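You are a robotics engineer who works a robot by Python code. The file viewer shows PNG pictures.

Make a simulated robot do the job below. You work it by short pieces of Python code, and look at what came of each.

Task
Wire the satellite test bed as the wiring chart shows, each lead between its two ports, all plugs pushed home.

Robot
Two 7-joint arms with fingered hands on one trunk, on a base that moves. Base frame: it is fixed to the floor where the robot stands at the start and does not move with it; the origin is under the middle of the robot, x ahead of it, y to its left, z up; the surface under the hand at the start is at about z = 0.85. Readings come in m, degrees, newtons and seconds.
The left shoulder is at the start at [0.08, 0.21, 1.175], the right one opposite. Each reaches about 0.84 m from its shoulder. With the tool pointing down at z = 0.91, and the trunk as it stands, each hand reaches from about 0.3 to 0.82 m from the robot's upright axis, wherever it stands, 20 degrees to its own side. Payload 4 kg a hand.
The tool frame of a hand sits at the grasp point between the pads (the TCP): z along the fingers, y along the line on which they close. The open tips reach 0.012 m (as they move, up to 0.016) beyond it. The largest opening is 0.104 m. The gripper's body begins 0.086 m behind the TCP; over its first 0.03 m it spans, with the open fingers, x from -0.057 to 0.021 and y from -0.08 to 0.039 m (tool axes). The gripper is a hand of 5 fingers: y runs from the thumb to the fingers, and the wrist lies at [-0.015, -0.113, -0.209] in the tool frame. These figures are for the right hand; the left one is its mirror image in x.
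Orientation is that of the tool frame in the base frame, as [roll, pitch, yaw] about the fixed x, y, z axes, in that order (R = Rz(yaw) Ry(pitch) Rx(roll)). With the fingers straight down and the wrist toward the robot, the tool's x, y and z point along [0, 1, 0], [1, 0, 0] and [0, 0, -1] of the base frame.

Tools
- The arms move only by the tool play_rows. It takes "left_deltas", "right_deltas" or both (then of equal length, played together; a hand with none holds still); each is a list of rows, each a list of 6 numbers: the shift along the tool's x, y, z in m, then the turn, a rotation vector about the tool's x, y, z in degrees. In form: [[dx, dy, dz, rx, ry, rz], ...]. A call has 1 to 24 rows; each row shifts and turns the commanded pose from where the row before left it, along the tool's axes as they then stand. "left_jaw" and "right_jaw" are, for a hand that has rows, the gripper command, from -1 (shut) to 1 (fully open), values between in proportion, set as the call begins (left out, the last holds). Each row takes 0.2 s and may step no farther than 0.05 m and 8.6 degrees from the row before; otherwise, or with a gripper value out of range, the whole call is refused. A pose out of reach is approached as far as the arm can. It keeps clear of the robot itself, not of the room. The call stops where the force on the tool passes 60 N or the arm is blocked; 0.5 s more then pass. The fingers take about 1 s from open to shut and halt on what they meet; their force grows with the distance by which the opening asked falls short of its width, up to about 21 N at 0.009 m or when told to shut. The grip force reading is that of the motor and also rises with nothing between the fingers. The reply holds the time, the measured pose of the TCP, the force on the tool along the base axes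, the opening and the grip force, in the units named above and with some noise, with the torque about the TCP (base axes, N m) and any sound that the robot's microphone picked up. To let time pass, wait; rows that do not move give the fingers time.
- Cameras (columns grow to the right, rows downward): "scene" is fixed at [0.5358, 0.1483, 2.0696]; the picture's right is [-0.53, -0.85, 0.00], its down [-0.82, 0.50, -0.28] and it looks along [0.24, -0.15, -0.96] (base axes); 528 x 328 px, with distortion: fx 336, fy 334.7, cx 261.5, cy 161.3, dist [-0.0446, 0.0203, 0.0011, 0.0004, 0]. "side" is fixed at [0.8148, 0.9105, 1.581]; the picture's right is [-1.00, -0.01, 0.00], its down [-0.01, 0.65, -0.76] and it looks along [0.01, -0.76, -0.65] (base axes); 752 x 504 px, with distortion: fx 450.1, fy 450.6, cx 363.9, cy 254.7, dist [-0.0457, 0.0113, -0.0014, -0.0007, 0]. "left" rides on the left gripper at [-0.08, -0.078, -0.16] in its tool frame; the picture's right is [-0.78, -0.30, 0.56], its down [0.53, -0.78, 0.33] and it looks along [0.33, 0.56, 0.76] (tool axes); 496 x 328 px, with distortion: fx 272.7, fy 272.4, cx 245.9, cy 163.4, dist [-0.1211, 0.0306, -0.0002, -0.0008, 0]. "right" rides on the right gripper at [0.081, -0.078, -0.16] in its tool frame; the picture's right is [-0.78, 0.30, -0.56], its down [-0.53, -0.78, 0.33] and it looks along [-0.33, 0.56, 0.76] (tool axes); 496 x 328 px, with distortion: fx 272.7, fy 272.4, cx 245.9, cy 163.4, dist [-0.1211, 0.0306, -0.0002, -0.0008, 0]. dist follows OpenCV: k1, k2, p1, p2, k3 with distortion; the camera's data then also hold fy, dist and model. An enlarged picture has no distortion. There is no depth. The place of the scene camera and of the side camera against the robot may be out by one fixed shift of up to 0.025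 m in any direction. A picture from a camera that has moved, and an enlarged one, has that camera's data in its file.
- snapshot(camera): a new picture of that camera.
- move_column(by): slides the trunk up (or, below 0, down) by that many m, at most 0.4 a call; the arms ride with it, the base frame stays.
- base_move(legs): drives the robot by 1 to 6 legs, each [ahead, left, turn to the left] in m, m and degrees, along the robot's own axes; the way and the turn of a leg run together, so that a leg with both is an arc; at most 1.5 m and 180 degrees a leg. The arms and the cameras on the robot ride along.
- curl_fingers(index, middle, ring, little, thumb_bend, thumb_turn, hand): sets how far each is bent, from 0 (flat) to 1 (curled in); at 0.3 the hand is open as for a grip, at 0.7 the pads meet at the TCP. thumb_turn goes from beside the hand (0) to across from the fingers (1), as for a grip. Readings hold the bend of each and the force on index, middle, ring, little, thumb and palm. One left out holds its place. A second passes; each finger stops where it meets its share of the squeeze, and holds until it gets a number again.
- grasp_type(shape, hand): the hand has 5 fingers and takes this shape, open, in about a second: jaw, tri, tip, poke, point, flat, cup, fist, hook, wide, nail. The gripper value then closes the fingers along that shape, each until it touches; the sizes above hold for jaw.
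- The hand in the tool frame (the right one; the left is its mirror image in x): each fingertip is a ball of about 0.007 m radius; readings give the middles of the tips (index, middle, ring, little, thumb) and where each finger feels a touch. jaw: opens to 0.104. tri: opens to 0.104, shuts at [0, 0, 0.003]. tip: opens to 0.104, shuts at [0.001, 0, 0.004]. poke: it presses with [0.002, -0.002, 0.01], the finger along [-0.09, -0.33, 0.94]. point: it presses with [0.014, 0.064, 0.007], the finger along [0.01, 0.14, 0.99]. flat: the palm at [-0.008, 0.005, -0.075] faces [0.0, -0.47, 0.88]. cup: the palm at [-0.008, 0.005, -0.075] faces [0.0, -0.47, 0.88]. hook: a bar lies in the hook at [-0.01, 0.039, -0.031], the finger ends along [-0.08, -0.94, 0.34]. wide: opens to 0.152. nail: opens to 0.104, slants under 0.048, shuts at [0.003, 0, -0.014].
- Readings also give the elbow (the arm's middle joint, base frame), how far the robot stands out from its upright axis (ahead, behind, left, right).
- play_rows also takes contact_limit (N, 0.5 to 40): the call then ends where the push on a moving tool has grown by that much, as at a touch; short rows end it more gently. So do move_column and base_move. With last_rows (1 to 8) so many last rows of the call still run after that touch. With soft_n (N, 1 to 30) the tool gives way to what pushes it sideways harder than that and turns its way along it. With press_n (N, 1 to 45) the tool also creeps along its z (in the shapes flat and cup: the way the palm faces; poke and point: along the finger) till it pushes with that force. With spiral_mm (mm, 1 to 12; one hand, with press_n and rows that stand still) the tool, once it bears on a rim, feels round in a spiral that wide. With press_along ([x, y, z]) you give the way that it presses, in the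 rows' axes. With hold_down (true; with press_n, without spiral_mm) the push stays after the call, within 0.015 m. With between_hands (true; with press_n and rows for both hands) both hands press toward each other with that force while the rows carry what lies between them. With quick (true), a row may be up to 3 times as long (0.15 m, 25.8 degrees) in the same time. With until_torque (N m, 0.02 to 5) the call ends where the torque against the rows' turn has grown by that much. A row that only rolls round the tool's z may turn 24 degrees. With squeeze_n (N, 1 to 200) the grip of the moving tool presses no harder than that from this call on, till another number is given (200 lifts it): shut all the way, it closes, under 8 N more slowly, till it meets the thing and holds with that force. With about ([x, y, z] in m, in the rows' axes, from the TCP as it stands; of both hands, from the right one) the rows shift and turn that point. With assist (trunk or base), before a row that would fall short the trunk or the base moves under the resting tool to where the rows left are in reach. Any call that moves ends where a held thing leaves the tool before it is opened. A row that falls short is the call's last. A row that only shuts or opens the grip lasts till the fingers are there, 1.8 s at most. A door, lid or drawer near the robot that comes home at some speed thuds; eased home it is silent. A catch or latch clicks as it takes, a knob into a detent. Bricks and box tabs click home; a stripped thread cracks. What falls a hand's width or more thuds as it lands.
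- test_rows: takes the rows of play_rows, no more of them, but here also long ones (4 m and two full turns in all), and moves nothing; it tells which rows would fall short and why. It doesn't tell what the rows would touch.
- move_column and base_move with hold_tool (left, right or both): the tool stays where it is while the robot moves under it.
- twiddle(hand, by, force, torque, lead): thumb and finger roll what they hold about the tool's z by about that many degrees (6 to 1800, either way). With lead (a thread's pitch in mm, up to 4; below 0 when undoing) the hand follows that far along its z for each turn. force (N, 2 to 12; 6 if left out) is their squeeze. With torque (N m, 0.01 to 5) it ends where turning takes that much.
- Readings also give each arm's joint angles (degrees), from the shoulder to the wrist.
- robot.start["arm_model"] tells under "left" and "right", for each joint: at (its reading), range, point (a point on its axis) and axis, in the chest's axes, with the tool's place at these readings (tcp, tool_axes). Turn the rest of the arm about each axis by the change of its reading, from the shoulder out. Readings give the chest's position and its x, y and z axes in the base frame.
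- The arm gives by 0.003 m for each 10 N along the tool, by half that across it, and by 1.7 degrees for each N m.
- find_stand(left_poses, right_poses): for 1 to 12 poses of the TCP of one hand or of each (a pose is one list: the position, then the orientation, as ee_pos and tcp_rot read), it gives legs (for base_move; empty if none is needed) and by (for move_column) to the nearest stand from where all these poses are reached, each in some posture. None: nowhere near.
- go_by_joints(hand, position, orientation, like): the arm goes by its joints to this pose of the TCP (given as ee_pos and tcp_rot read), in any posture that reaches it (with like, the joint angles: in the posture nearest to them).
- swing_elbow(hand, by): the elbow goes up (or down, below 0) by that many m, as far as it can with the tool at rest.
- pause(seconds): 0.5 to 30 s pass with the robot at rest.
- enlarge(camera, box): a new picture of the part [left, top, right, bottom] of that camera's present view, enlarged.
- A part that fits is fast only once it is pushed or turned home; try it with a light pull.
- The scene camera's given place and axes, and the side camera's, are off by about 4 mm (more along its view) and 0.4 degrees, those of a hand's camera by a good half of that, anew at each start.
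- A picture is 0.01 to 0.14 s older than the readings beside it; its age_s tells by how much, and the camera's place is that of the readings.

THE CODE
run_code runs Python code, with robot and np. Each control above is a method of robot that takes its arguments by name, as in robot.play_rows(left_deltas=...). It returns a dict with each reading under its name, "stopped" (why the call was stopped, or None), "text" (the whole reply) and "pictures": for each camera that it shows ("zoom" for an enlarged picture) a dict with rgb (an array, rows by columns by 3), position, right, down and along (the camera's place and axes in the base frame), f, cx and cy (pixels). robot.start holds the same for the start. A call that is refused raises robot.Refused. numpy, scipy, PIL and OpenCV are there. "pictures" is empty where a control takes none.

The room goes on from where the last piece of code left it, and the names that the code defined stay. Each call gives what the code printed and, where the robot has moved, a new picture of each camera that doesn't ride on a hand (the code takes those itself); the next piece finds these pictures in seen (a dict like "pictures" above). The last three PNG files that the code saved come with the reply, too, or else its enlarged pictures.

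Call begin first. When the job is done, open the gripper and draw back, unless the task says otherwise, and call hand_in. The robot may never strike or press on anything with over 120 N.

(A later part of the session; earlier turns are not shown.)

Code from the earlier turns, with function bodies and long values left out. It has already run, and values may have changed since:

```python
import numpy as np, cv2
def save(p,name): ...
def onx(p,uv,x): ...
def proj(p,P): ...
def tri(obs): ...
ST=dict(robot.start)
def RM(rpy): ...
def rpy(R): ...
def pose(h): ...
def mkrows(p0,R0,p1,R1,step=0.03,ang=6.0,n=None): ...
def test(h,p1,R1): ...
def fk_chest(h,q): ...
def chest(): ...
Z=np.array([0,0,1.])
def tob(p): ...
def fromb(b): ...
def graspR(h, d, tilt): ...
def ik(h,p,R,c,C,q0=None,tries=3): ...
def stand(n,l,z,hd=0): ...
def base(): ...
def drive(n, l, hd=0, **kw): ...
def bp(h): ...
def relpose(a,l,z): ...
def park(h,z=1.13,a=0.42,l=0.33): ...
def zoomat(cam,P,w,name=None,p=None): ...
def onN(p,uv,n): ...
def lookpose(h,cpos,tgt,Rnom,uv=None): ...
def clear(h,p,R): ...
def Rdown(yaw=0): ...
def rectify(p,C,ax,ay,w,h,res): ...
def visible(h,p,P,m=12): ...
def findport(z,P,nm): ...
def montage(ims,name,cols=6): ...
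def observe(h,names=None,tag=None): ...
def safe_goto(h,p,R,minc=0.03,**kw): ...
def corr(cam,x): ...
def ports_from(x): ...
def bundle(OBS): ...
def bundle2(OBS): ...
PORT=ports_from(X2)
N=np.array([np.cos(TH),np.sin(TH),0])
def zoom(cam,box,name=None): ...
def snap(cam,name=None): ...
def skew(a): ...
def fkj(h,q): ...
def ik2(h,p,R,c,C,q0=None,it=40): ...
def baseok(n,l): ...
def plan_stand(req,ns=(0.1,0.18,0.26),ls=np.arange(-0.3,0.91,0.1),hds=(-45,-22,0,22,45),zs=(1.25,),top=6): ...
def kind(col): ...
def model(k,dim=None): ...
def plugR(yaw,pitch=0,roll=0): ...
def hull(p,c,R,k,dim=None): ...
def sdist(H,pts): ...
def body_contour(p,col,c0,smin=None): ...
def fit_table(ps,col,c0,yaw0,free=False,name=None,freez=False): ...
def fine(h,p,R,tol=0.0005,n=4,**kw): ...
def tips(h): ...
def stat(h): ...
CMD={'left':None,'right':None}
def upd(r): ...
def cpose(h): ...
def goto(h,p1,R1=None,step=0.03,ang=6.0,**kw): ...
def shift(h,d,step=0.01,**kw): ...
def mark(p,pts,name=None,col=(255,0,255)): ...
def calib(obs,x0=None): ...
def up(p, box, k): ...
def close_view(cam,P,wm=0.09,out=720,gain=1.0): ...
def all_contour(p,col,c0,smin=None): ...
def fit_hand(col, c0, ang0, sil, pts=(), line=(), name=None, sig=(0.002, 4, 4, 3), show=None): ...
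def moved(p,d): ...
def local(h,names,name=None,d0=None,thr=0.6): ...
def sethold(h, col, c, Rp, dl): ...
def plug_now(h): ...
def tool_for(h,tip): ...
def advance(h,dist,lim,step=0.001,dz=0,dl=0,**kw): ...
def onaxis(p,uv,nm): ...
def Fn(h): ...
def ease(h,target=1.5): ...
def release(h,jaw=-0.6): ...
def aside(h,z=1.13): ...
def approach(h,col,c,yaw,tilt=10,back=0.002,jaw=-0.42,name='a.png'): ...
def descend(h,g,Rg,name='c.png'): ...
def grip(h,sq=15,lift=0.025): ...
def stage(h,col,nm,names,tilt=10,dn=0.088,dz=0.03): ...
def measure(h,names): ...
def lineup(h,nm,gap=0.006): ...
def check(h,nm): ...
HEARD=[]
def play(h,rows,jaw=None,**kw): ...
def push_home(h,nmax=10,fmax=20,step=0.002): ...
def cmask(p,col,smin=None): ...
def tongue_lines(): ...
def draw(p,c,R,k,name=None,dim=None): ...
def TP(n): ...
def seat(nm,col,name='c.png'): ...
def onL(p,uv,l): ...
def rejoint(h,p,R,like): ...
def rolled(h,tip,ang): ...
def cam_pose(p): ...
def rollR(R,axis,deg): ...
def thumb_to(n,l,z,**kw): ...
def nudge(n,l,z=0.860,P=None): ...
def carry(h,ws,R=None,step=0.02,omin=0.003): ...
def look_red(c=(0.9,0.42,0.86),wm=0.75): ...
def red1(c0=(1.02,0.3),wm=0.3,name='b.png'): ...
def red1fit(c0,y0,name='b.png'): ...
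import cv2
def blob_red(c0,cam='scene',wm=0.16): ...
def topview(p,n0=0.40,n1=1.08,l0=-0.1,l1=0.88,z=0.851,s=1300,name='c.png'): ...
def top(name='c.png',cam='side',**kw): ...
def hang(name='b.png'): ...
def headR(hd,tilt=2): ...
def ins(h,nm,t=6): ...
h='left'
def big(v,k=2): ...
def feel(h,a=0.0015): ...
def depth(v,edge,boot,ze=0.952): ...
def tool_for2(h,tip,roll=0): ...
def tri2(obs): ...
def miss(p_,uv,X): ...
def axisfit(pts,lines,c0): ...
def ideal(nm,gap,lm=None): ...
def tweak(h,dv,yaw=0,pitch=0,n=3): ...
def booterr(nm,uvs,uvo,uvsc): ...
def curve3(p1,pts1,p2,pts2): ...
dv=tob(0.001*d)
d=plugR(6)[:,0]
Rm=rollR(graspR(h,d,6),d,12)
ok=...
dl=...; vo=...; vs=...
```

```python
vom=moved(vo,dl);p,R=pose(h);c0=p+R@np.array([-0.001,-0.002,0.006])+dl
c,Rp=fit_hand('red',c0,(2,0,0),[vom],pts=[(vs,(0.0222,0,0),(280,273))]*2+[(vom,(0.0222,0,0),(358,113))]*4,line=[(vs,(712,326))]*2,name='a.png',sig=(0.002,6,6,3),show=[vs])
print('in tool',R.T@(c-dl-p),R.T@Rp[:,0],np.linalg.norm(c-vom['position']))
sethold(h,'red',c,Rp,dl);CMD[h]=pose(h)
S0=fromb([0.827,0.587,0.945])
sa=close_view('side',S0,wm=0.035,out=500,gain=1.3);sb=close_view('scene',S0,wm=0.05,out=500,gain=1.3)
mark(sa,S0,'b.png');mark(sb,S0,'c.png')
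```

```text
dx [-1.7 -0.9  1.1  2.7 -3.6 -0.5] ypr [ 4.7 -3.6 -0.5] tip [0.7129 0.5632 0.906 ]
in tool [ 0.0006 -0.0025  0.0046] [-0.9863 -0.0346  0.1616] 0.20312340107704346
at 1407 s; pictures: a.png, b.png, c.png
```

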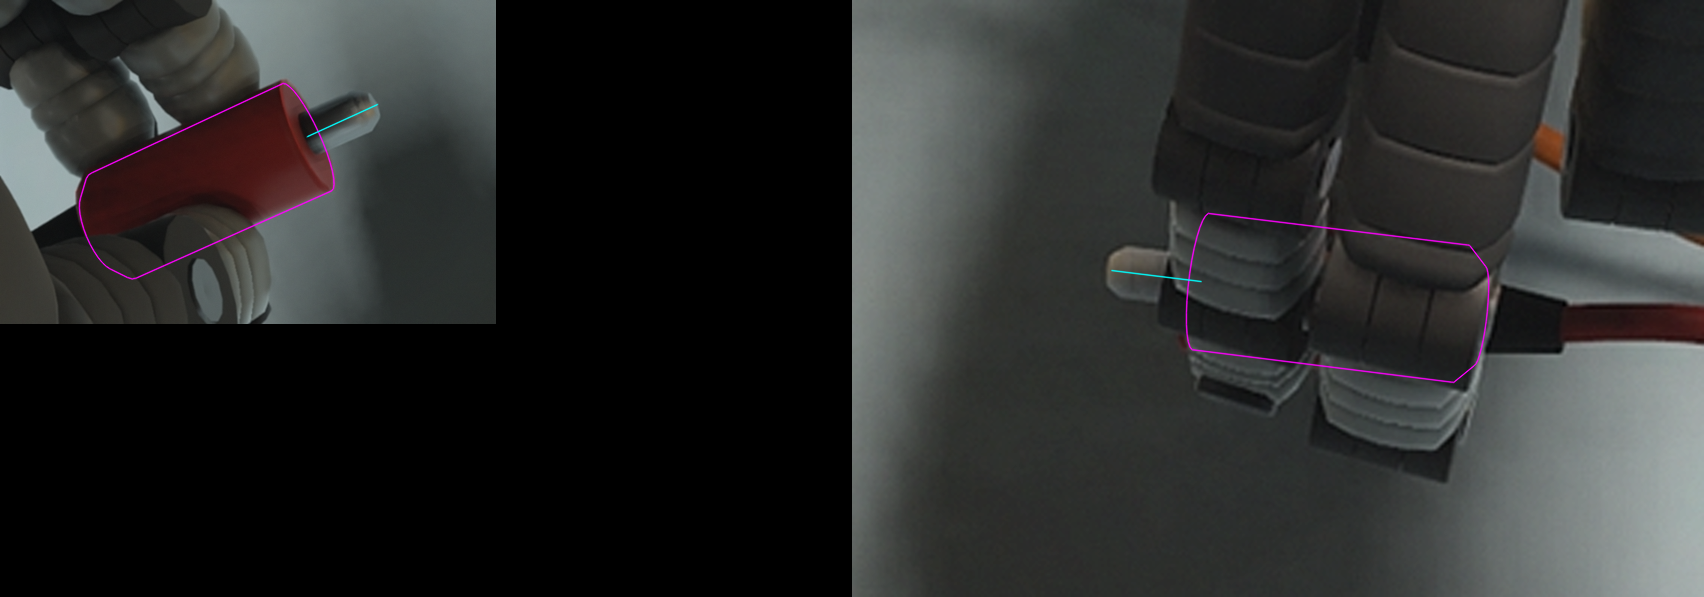

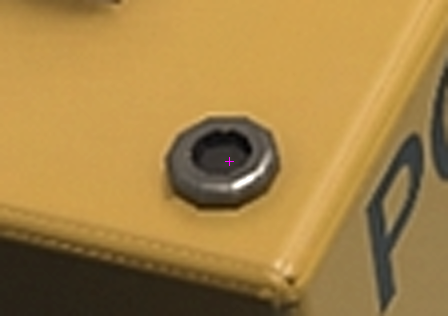

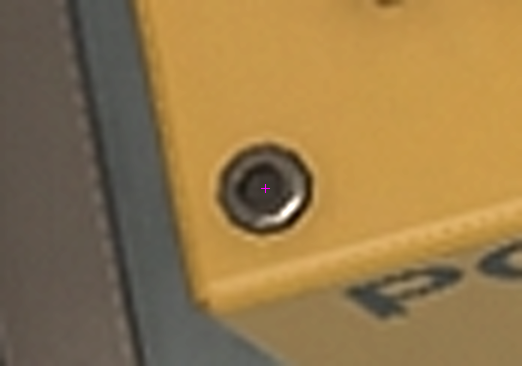

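```python
SC=tri2([(sa,(222,151)),(sb,(262,185))]);print(tob(SC),(tob(miss(sa,(222,151),SC)[0])*1000).round(1))
p1,R1=tool_for(h,PORT['IN']-0.030*N+0.001*Z);print(test(h,p1,R1)[:30],tob(R1[:,2]));print(test(h,p1+0.04*N,R1)[:30])
goto(h,p1,R1,step=0.012,ang=2)
p1,R1=tool_for(h,PORT['IN']-0.007*N+0.001*Z);goto(h,p1,R1,step=0.005,contact_limit=3);play(h,[[0]*6]*2);stat(h)
def ideal(nm,gap):
    ci=PORT[nm]-(0.0248+gap)*N
    vs=close_view('side',PORT[nm]-0.018*N,wm=0.075,gain=1.5);draw(vs,ci,plugR(0),'round','b.png')
    Q=big(moved(zoomat(h,ci-0.003*N-dl,90),dl));draw(Q,ci,plugR(0),'round','c.png')
    Q2=big(moved(zoomat(h,SC-dl,90),dl));mark(Q2,SC,'a.png')
    print('positions',tob(Q['position']),tob(Q2['position']),'port px',proj(vs,PORT[nm]))
    return vs,Q,Q2,ci
vs,Q,Q2,ci=ideal('IN',0.007)
```

```text
[0.8273 0.587  0.946 ] [-0.2 -0.  -0.1]
every row is in reach
left fin [ 0.1616  0.2054 -0.9652]
every row is in reach
left fin
left tcp [0.7864 0.563  0.8955] F [0.4 0.1 0.1] open 0.0078 grip 20.4 [8.9, 9.4, 0.0, 0.0, 18.2, 0.0] q [  0.  54.  68.  59. -94. -63.  80.]
positions [0.8446 0.453  1.0473] [0.8446 0.453  1.0473] port px [[191.4182 205.1614]]
at 1411 s; pictures: scene, side, b.png, c.png, a.png
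```

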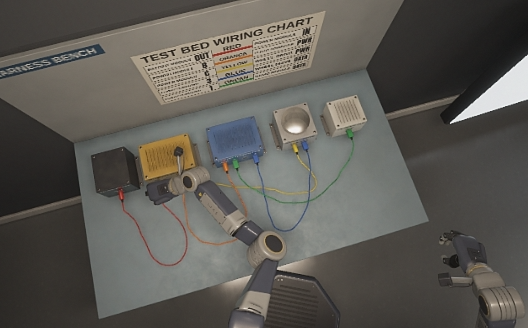

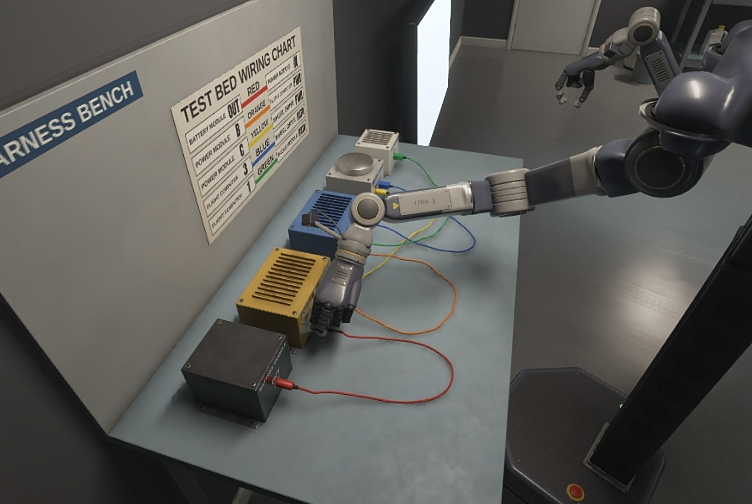

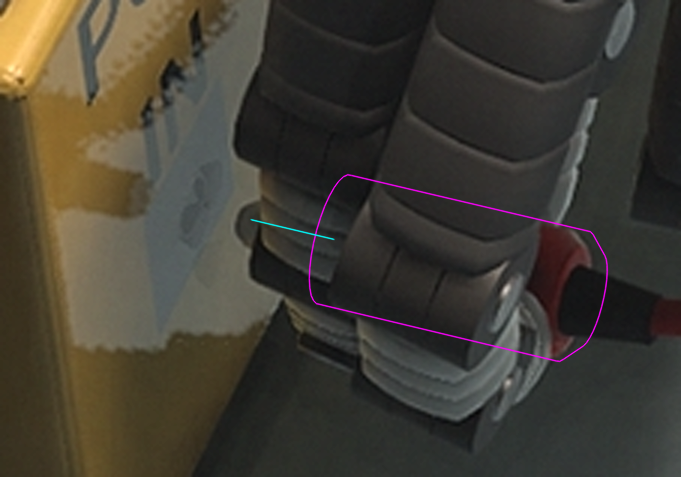

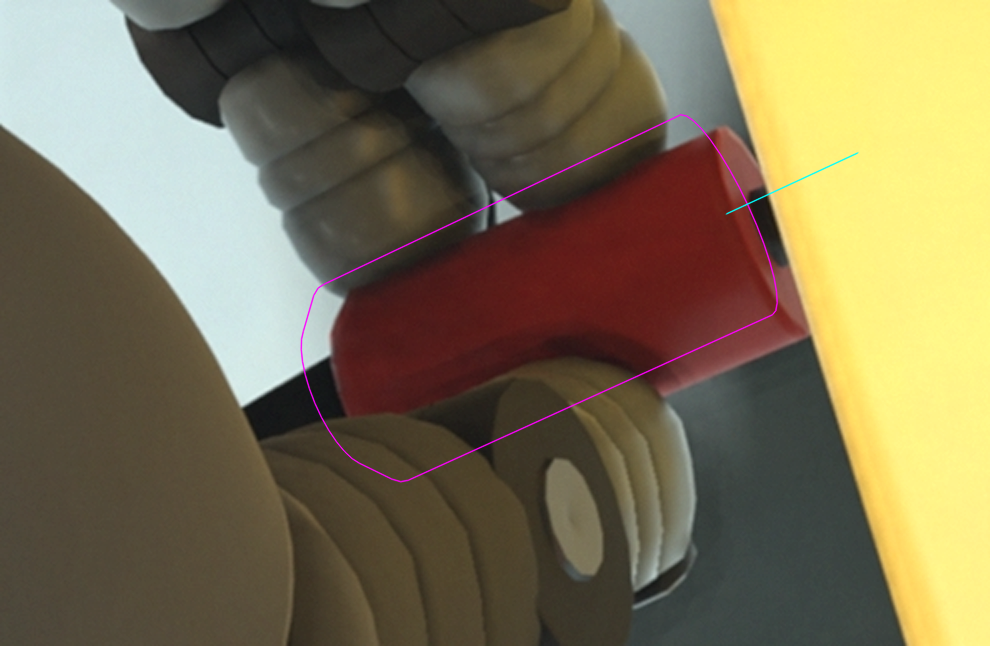

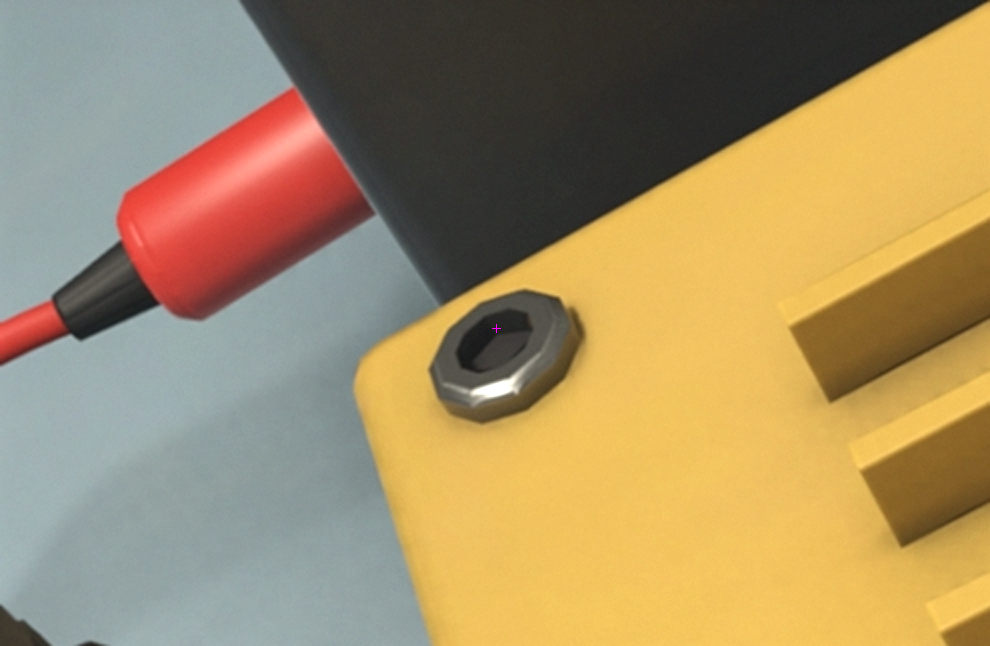

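```python
m,vr=miss(Q2,(494,340),SC);print((tob(m)*1000).round(1));Qm=moved(Q,m)
cf,Rf=axisfit([(vs,(0.0222,0,0),(259,228)),(Qm,(0.015,0,0),(764,231))],[(vs,(655,317)),(Qm,(394,393))],ci)
print(tob(PORT['IN']))
e=tob(PORT['IN']-(cf+0.0248*Rf[:,0]));ya=np.degrees(np.arctan2(tob(Rf[:,0])[1],tob(Rf[:,0])[0]));pi=np.degrees(np.arcsin(Rf[2,0]));print((e*1000).round(1),ya,pi)
montage([draw(vs,cf,Rf,'round'),draw(Qm,cf,Rf,'round')[60:600,200:950]],'a.png',2)
```

```text
[0.4 0.4 0.4]
yaw,pitch [-0.3 -1.4] tip [812.  563.5 887. ] centre [787.2 563.6 887.6]
[0.817  0.5641 0.8891]
[5.  0.7 2.1] -0.2992210533111067 -1.4079854139800776
at 1411 s; pictures: a.png
```

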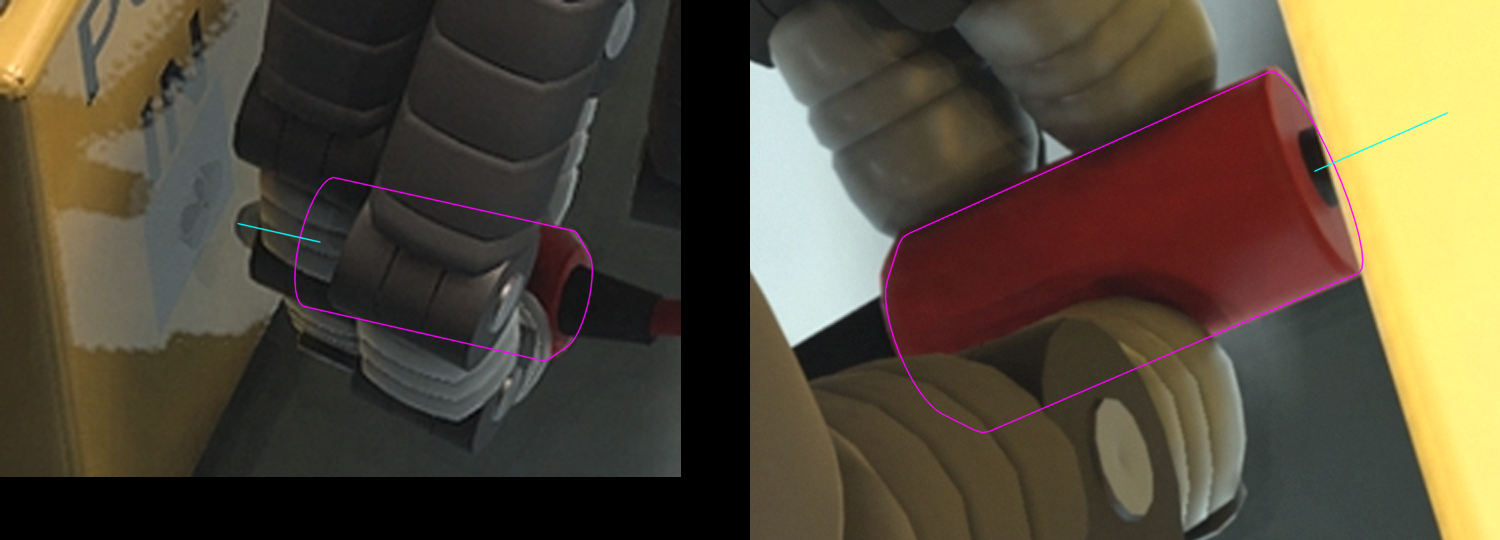

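```python
HEARD.clear()
r=tweak(h,[0.001,0.0005,0.0015],yaw=0.3,pitch=1.4)
r=shift(h,[0.008,0,0],step=0.001,contact_limit=4);r=play(h,[[0]*6]*3);print(tob(r[h+'_mean force']).round(1),tob(np.array(r[h+'_ft_torque'])).round(2));stat(h)
vs,Q,Q2,ci=ideal('IN',-0.004)
```

```text
F [-0.  -0.  -0.2] T [-0.    0.04  0.01] [9.2, 9.1, 0.0, 0.0, 17.8, 0.0] 0.0077 []
[-3.4 -0.4  0.1] [-0.04  0.05 -0.02]
left tcp [0.7922 0.5662 0.8981] F [-3.6 -0.  -0.1] open 0.0075 grip 20.0 [8.5, 9.5, 0.0, 0.0, 18.5, 0.0] q [  1.  55.  67.  57. -94. -62.  82.]
positions [0.8487 0.4555 1.0498] [0.8487 0.4555 1.0498] port px [[191.4182 205.1614]]
at 1415 s; pictures: scene, side, b.png, c.png, a.png
```

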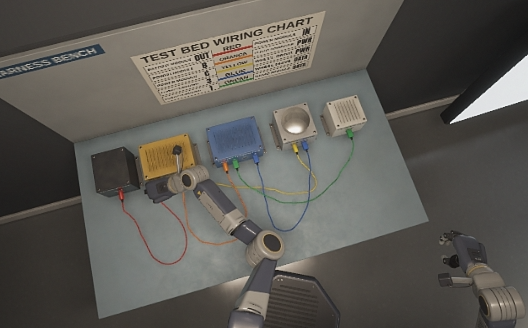

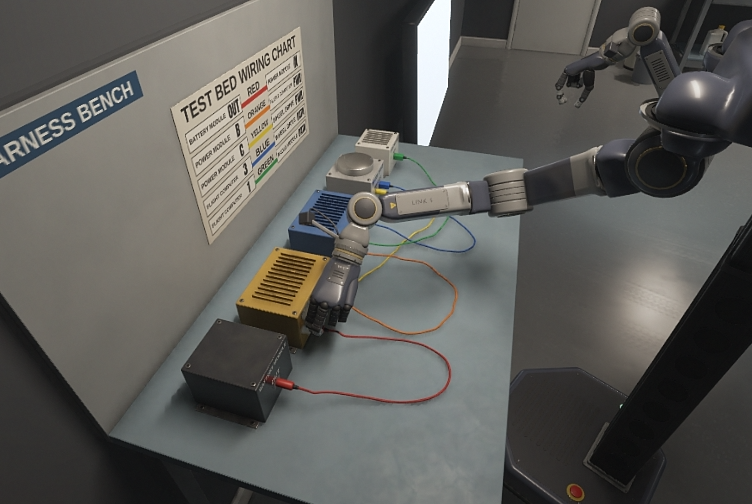

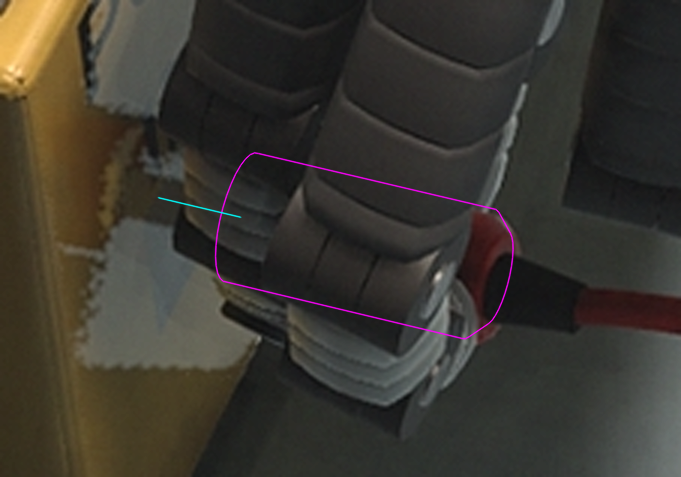

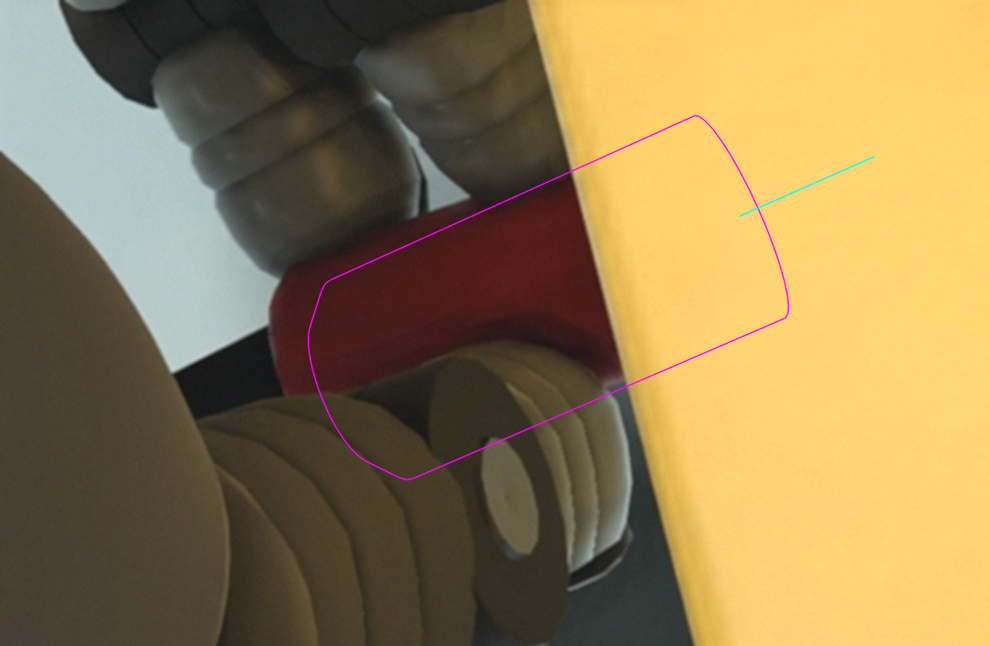

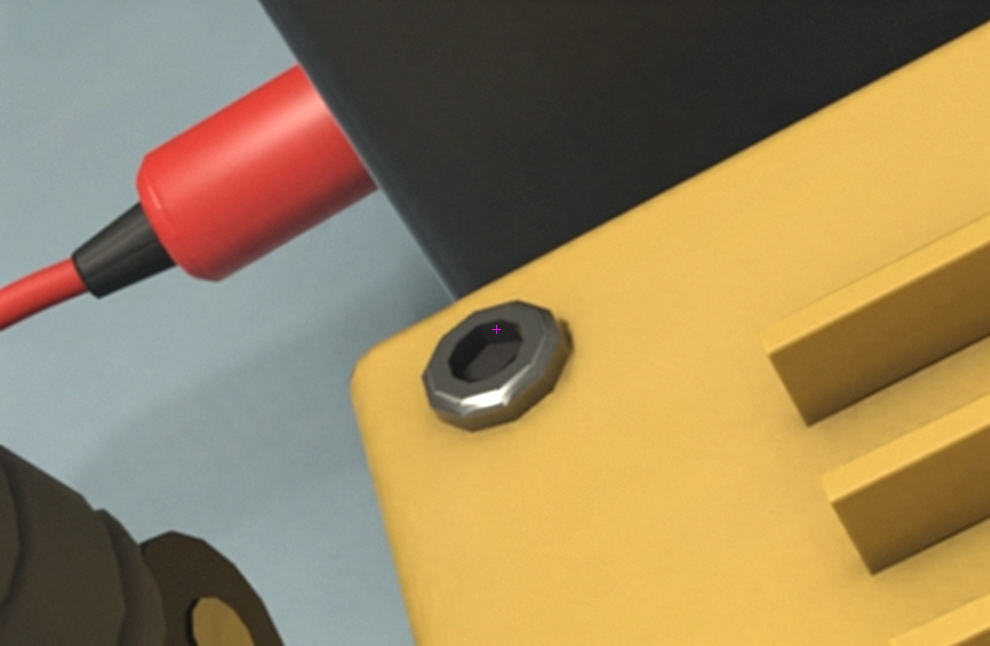

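```python
m,vr=miss(Q2,(485,351),SC);print((tob(m)*1000).round(1));Qm=moved(Q,m)
cf,Rf=axisfit([(vs,(-0.0245,0,0),(580,309))],[(Qm,(600,280)),(Qm,(322,366)),(vs,(191.4,205.2))],ci)
e=tob(cf-PORT['IN']);print((e*1000).round(1))
r=tweak(h,[0.0015,-e[1],-e[2]]);r=tweak(h,[0.002,0,0])
vs,Q,Q2,ci=ideal('IN',-0.005)
```

```text
[1.1 0.6 0.6]
yaw,pitch [-4.8 -3.8] tip [819.1 563.4 888.2] centre [794.4 565.4 889.8]
[-22.6   1.3   0.7]
F [-5.   0.3  0.3] T [0.03 0.02 0.02] [9.6, 9.3, 0.0, 0.0, 18.1, 0.0] 0.0075 []
F [-6.5 -0.1  0.6] T [-0.01  0.05 -0.01] [9.6, 9.1, 0.0, 0.0, 18.5, 0.0] 0.0073 []
positions [0.8506 0.4552 1.0494] [0.8506 0.4552 1.0494] port px [[191.4182 205.1614]]
at 1418 s; pictures: scene, side, b.png, c.png, a.png
```

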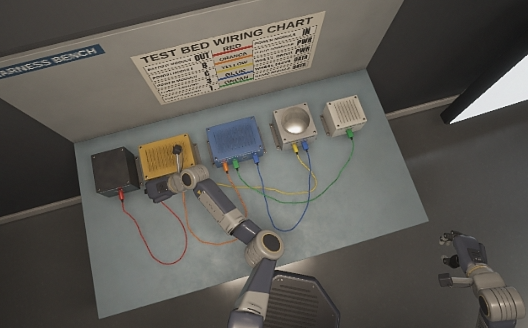

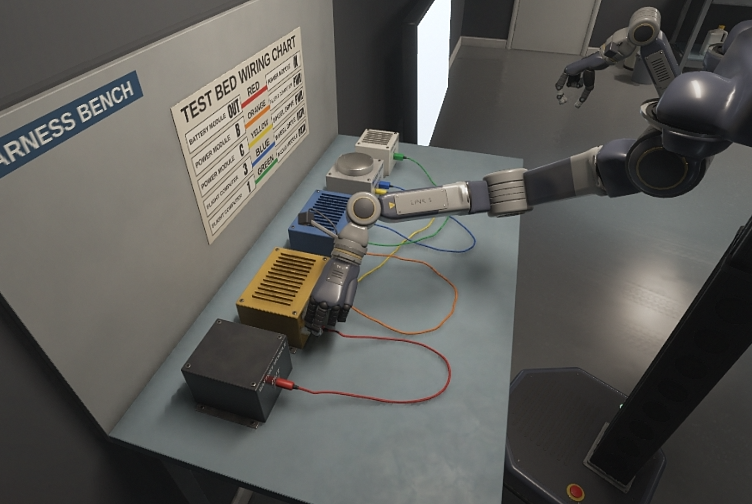

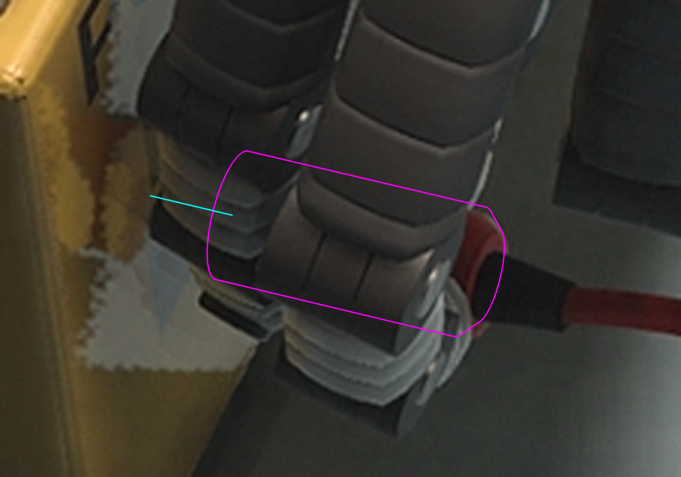

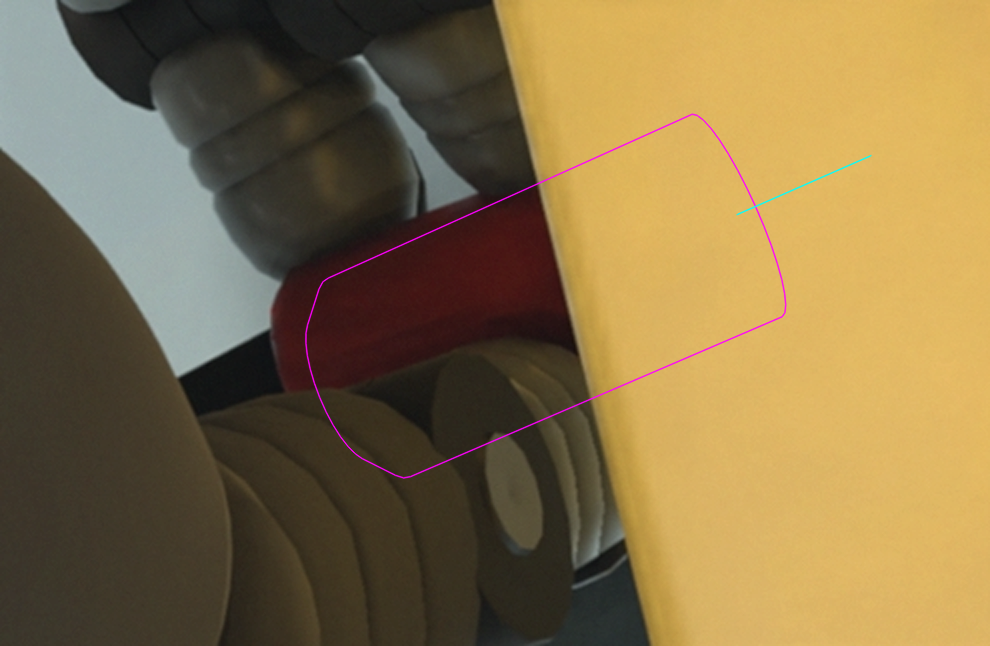

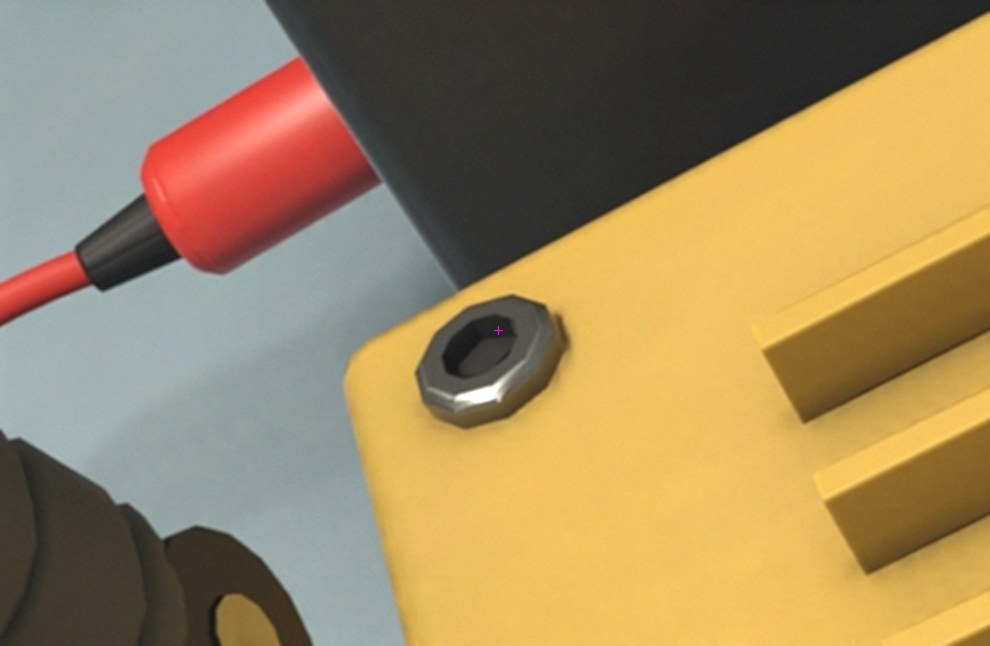

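```python
r=tweak(h,[0.001,-0.0012,-0.0003],yaw=2)
for i in range(5):
    if HEARD or -tob(r[h+'_mean force'])[0]>14: break
    r=tweak(h,[0.0018,0,0])
print(r.get('left_touch'))
vs,Q,Q2,ci=ideal('IN',-0.0098)
```

```text
F [-7.3 -0.4  0.8] T [ 0.01  0.04 -0.03] [10.0, 8.7, 0.0, 0.0, 18.3, 0.0] 0.0073 []
F [-9.6 -0.7  0.6] T [-0.01  0.03 -0.03] [10.2, 9.1, 0.0, 0.1, 19.2, 0.1] 0.0074 []
F [-11.6  -0.6   0.4] T [ 0.02  0.04 -0.03] [10.4, 9.4, 0.1, 0.0, 19.2, 0.1] 0.0074 []
  >> heard: snap
F [-9.1 -1.5  0.1] T [-0.02  0.04 -0.06] [9.8, 8.9, 0.0, 0.0, 19.0, 0.0] 0.0072 ['heard: snap']
[[-0.0091, 0.0044, 0.0047], [0.0085, 0.006, 0.0033], None, None, [-0.0013, -0.0093, 0.0047]]
positions [0.8621 0.455  1.0499] [0.8621 0.455  1.0499] port px [[191.4182 205.1614]]
at 1423 s; pictures: scene, side, b.png, c.png, a.png
```

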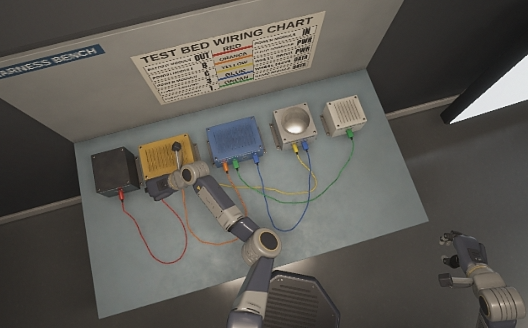

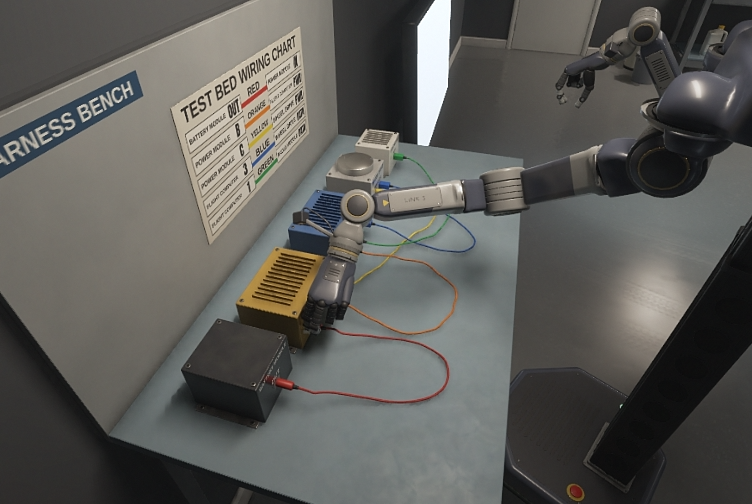

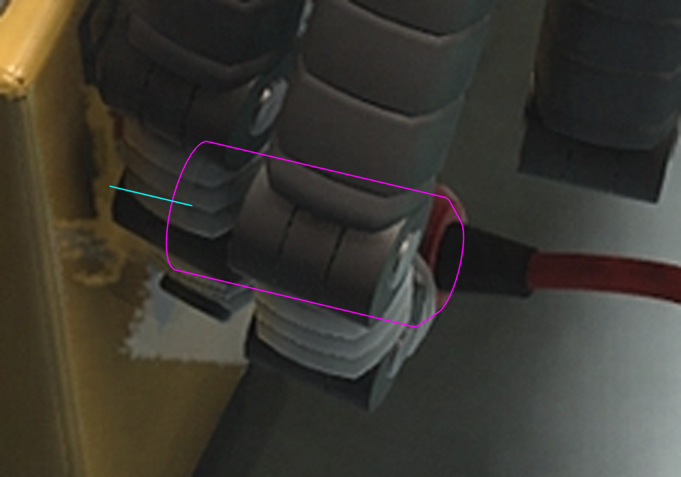

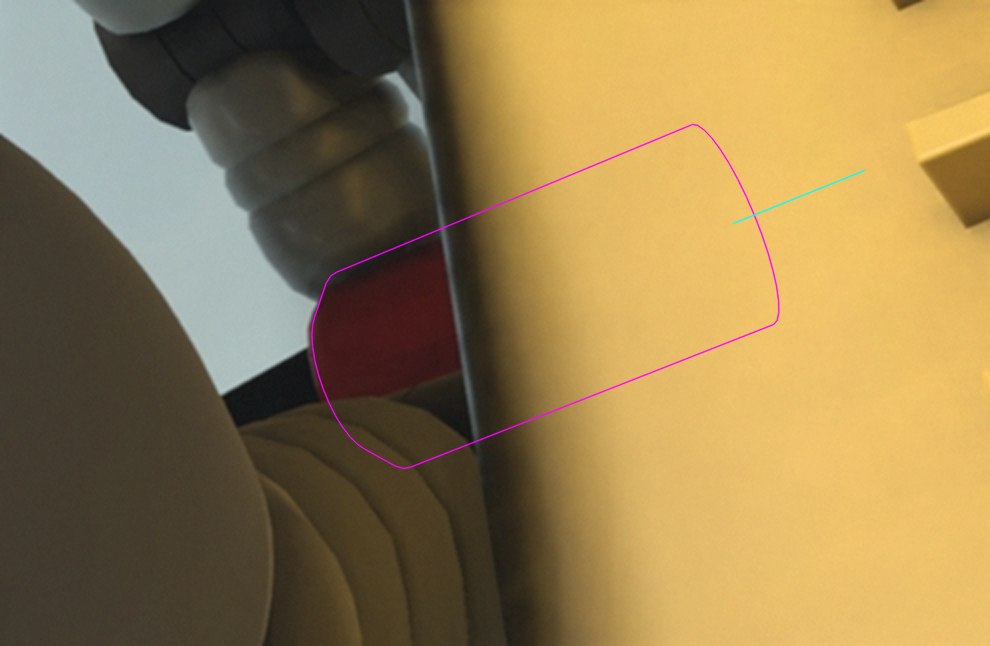

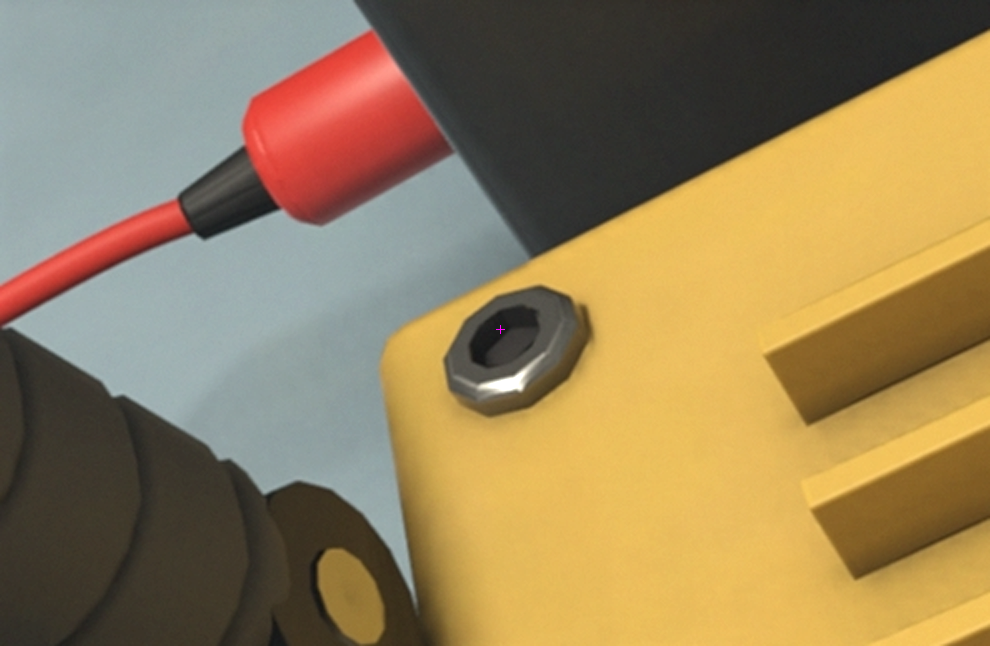

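```python
r=tweak(h,[0.0018,0.0007,0])
ease(h)
release(h,jaw=-0.62)
shift(h,[-0.08,0,0.08],step=0.02);stat(h)
seat('IN','red','a.png')
```

```text
F [-12.9  -2.2   0.4] T [-0.01  0.02 -0.08] [9.9, 8.9, 0.0, 0.0, 19.7, 0.1] 0.0072 ['heard: snap']
  F [-12.7  -2.    0.1] [799.9 564.7 897.1]
  F [-9.1 -1.3  0.8] [799.5 564.6 897. ]
  F [-6.8 -1.4  1. ] [799.3 564.5 896.9]
  F [-4.2 -0.   0. ] [799.7 563.9 896.1]
  F [-2.4 -1.6  0.2] [799.5 563.9 896. ]
  F [ 1.6 -2.3 -0. ] [798.8 562.8 897. ]
open 0.021 [0.0, 0.1, 0.0, 0.0, 0.0, 0.1] [ 0.1 -0.3 -0.2]
left tcp [0.6735 0.5638 1.042 ] F [-0.3  0.  -0.2] open 0.021 grip 0.0 [0.0, 0.0, 0.0, 0.0, 0.0, 0.0] q [-16.  61.  70.  98. -91. -71.  51.]
at 1438 s; pictures: scene, side, a.png
```

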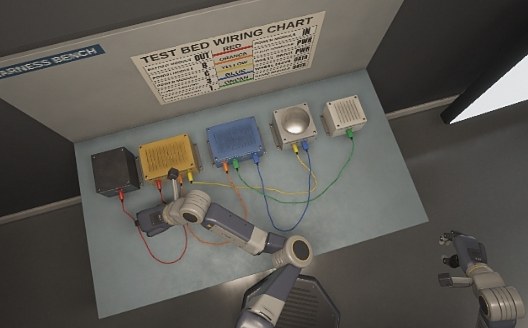

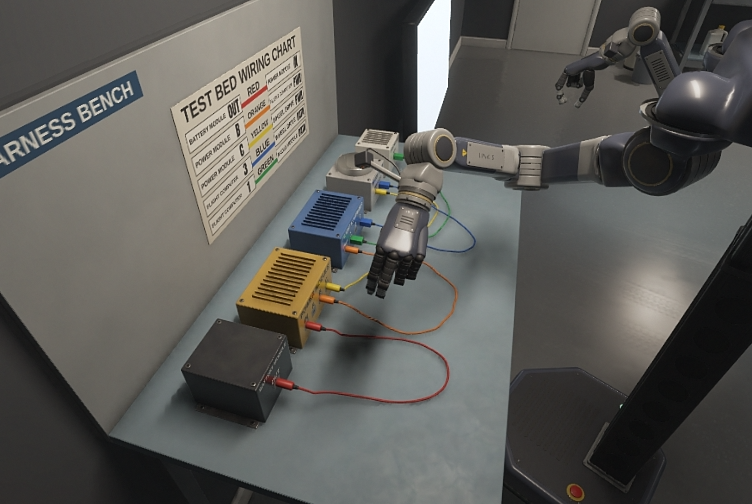

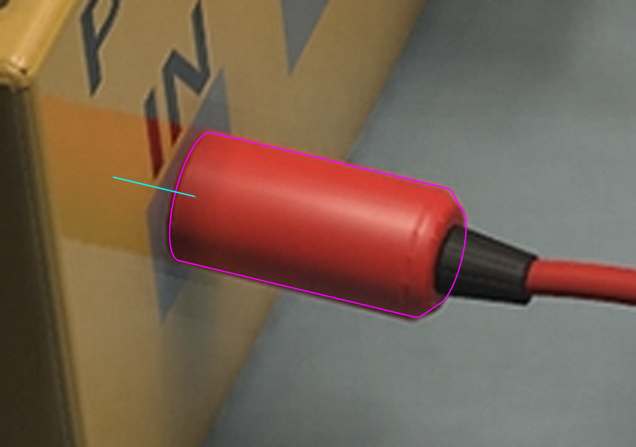

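```python
hd=ST['robot x, y, heading'][2]
p=tob(cpose(h)[0]);safe_goto(h,fromb([p[0]-0.03,p[1]-0.02,1.12]),graspR(h,plugR(-20)[:,0],4),step=0.03)
drive(-0.15,0.23,-26);CMD['left']=None;CMD['right']=None
print(test('left',relpose(0.42,0.33,1.13),RM([180,0,90+hd]))[:40])
park('left')
play('left',[[0]*6]*3,jaw=1);play('right',[[0]*6]*3,jaw=1);stat('left');stat('right')
ims=[]
for nm,col in [('OUT','red'),('IN','red'),('B','orange'),('FP','orange'),('C','yellow'),('WP','yellow'),('F3','blue'),('WD','blue'),('F1','green'),('RD','green')]:
    k=kind(col);c0=PORT[nm]-0.015*N
    v=close_view('side',c0,wm=0.07,gain=1.3);im=np.ascontiguousarray(cv2.resize(np.ascontiguousarray(draw(v,c0,plugR(0),k)),(400,280),interpolation=cv2.INTER_AREA))
    cv2.putText(im,nm,(5,270),0,0.7,(255,255,0),2);ims.append(im)
montage(ims,'a.png',4)
v=close_view('scene',fromb([1.066,0.33,1.13]),wm=0.75,out=1300,gain=1.2);save(v,'b.png')
p=snap('scene');z=zoomat('scene',fromb([0.72,0.28,0.85]),340,p=p);topview(z,l0=-0.35,l1=0.87,s=1150,name='c.png')
```

```text
base [ -0.136   0.231 -26.562]
every row is in reach
left fingertips at
left tcp [0.3887 0.3388 1.1283] F [-0.3  0.2  0.4] open 0.0967 grip 0.0 [0.0, 0.0, 0.0, 0.1, 0.1, 0.0] q [ -28.   98.   74.  117.  -67. -100.  -85.]
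right tcp [ 0.0991 -0.2265  1.0968] F [ 0.1 -0.6  0.5] open 0.1012 grip 0.1 [0.1, 0.1, 0.1, 0.0, 0.1, 0.0] q [  68.   56.  -49.  123.   54. -107.   23.]
at 1462 s; pictures: scene, side, a.png, b.png, c.png
```

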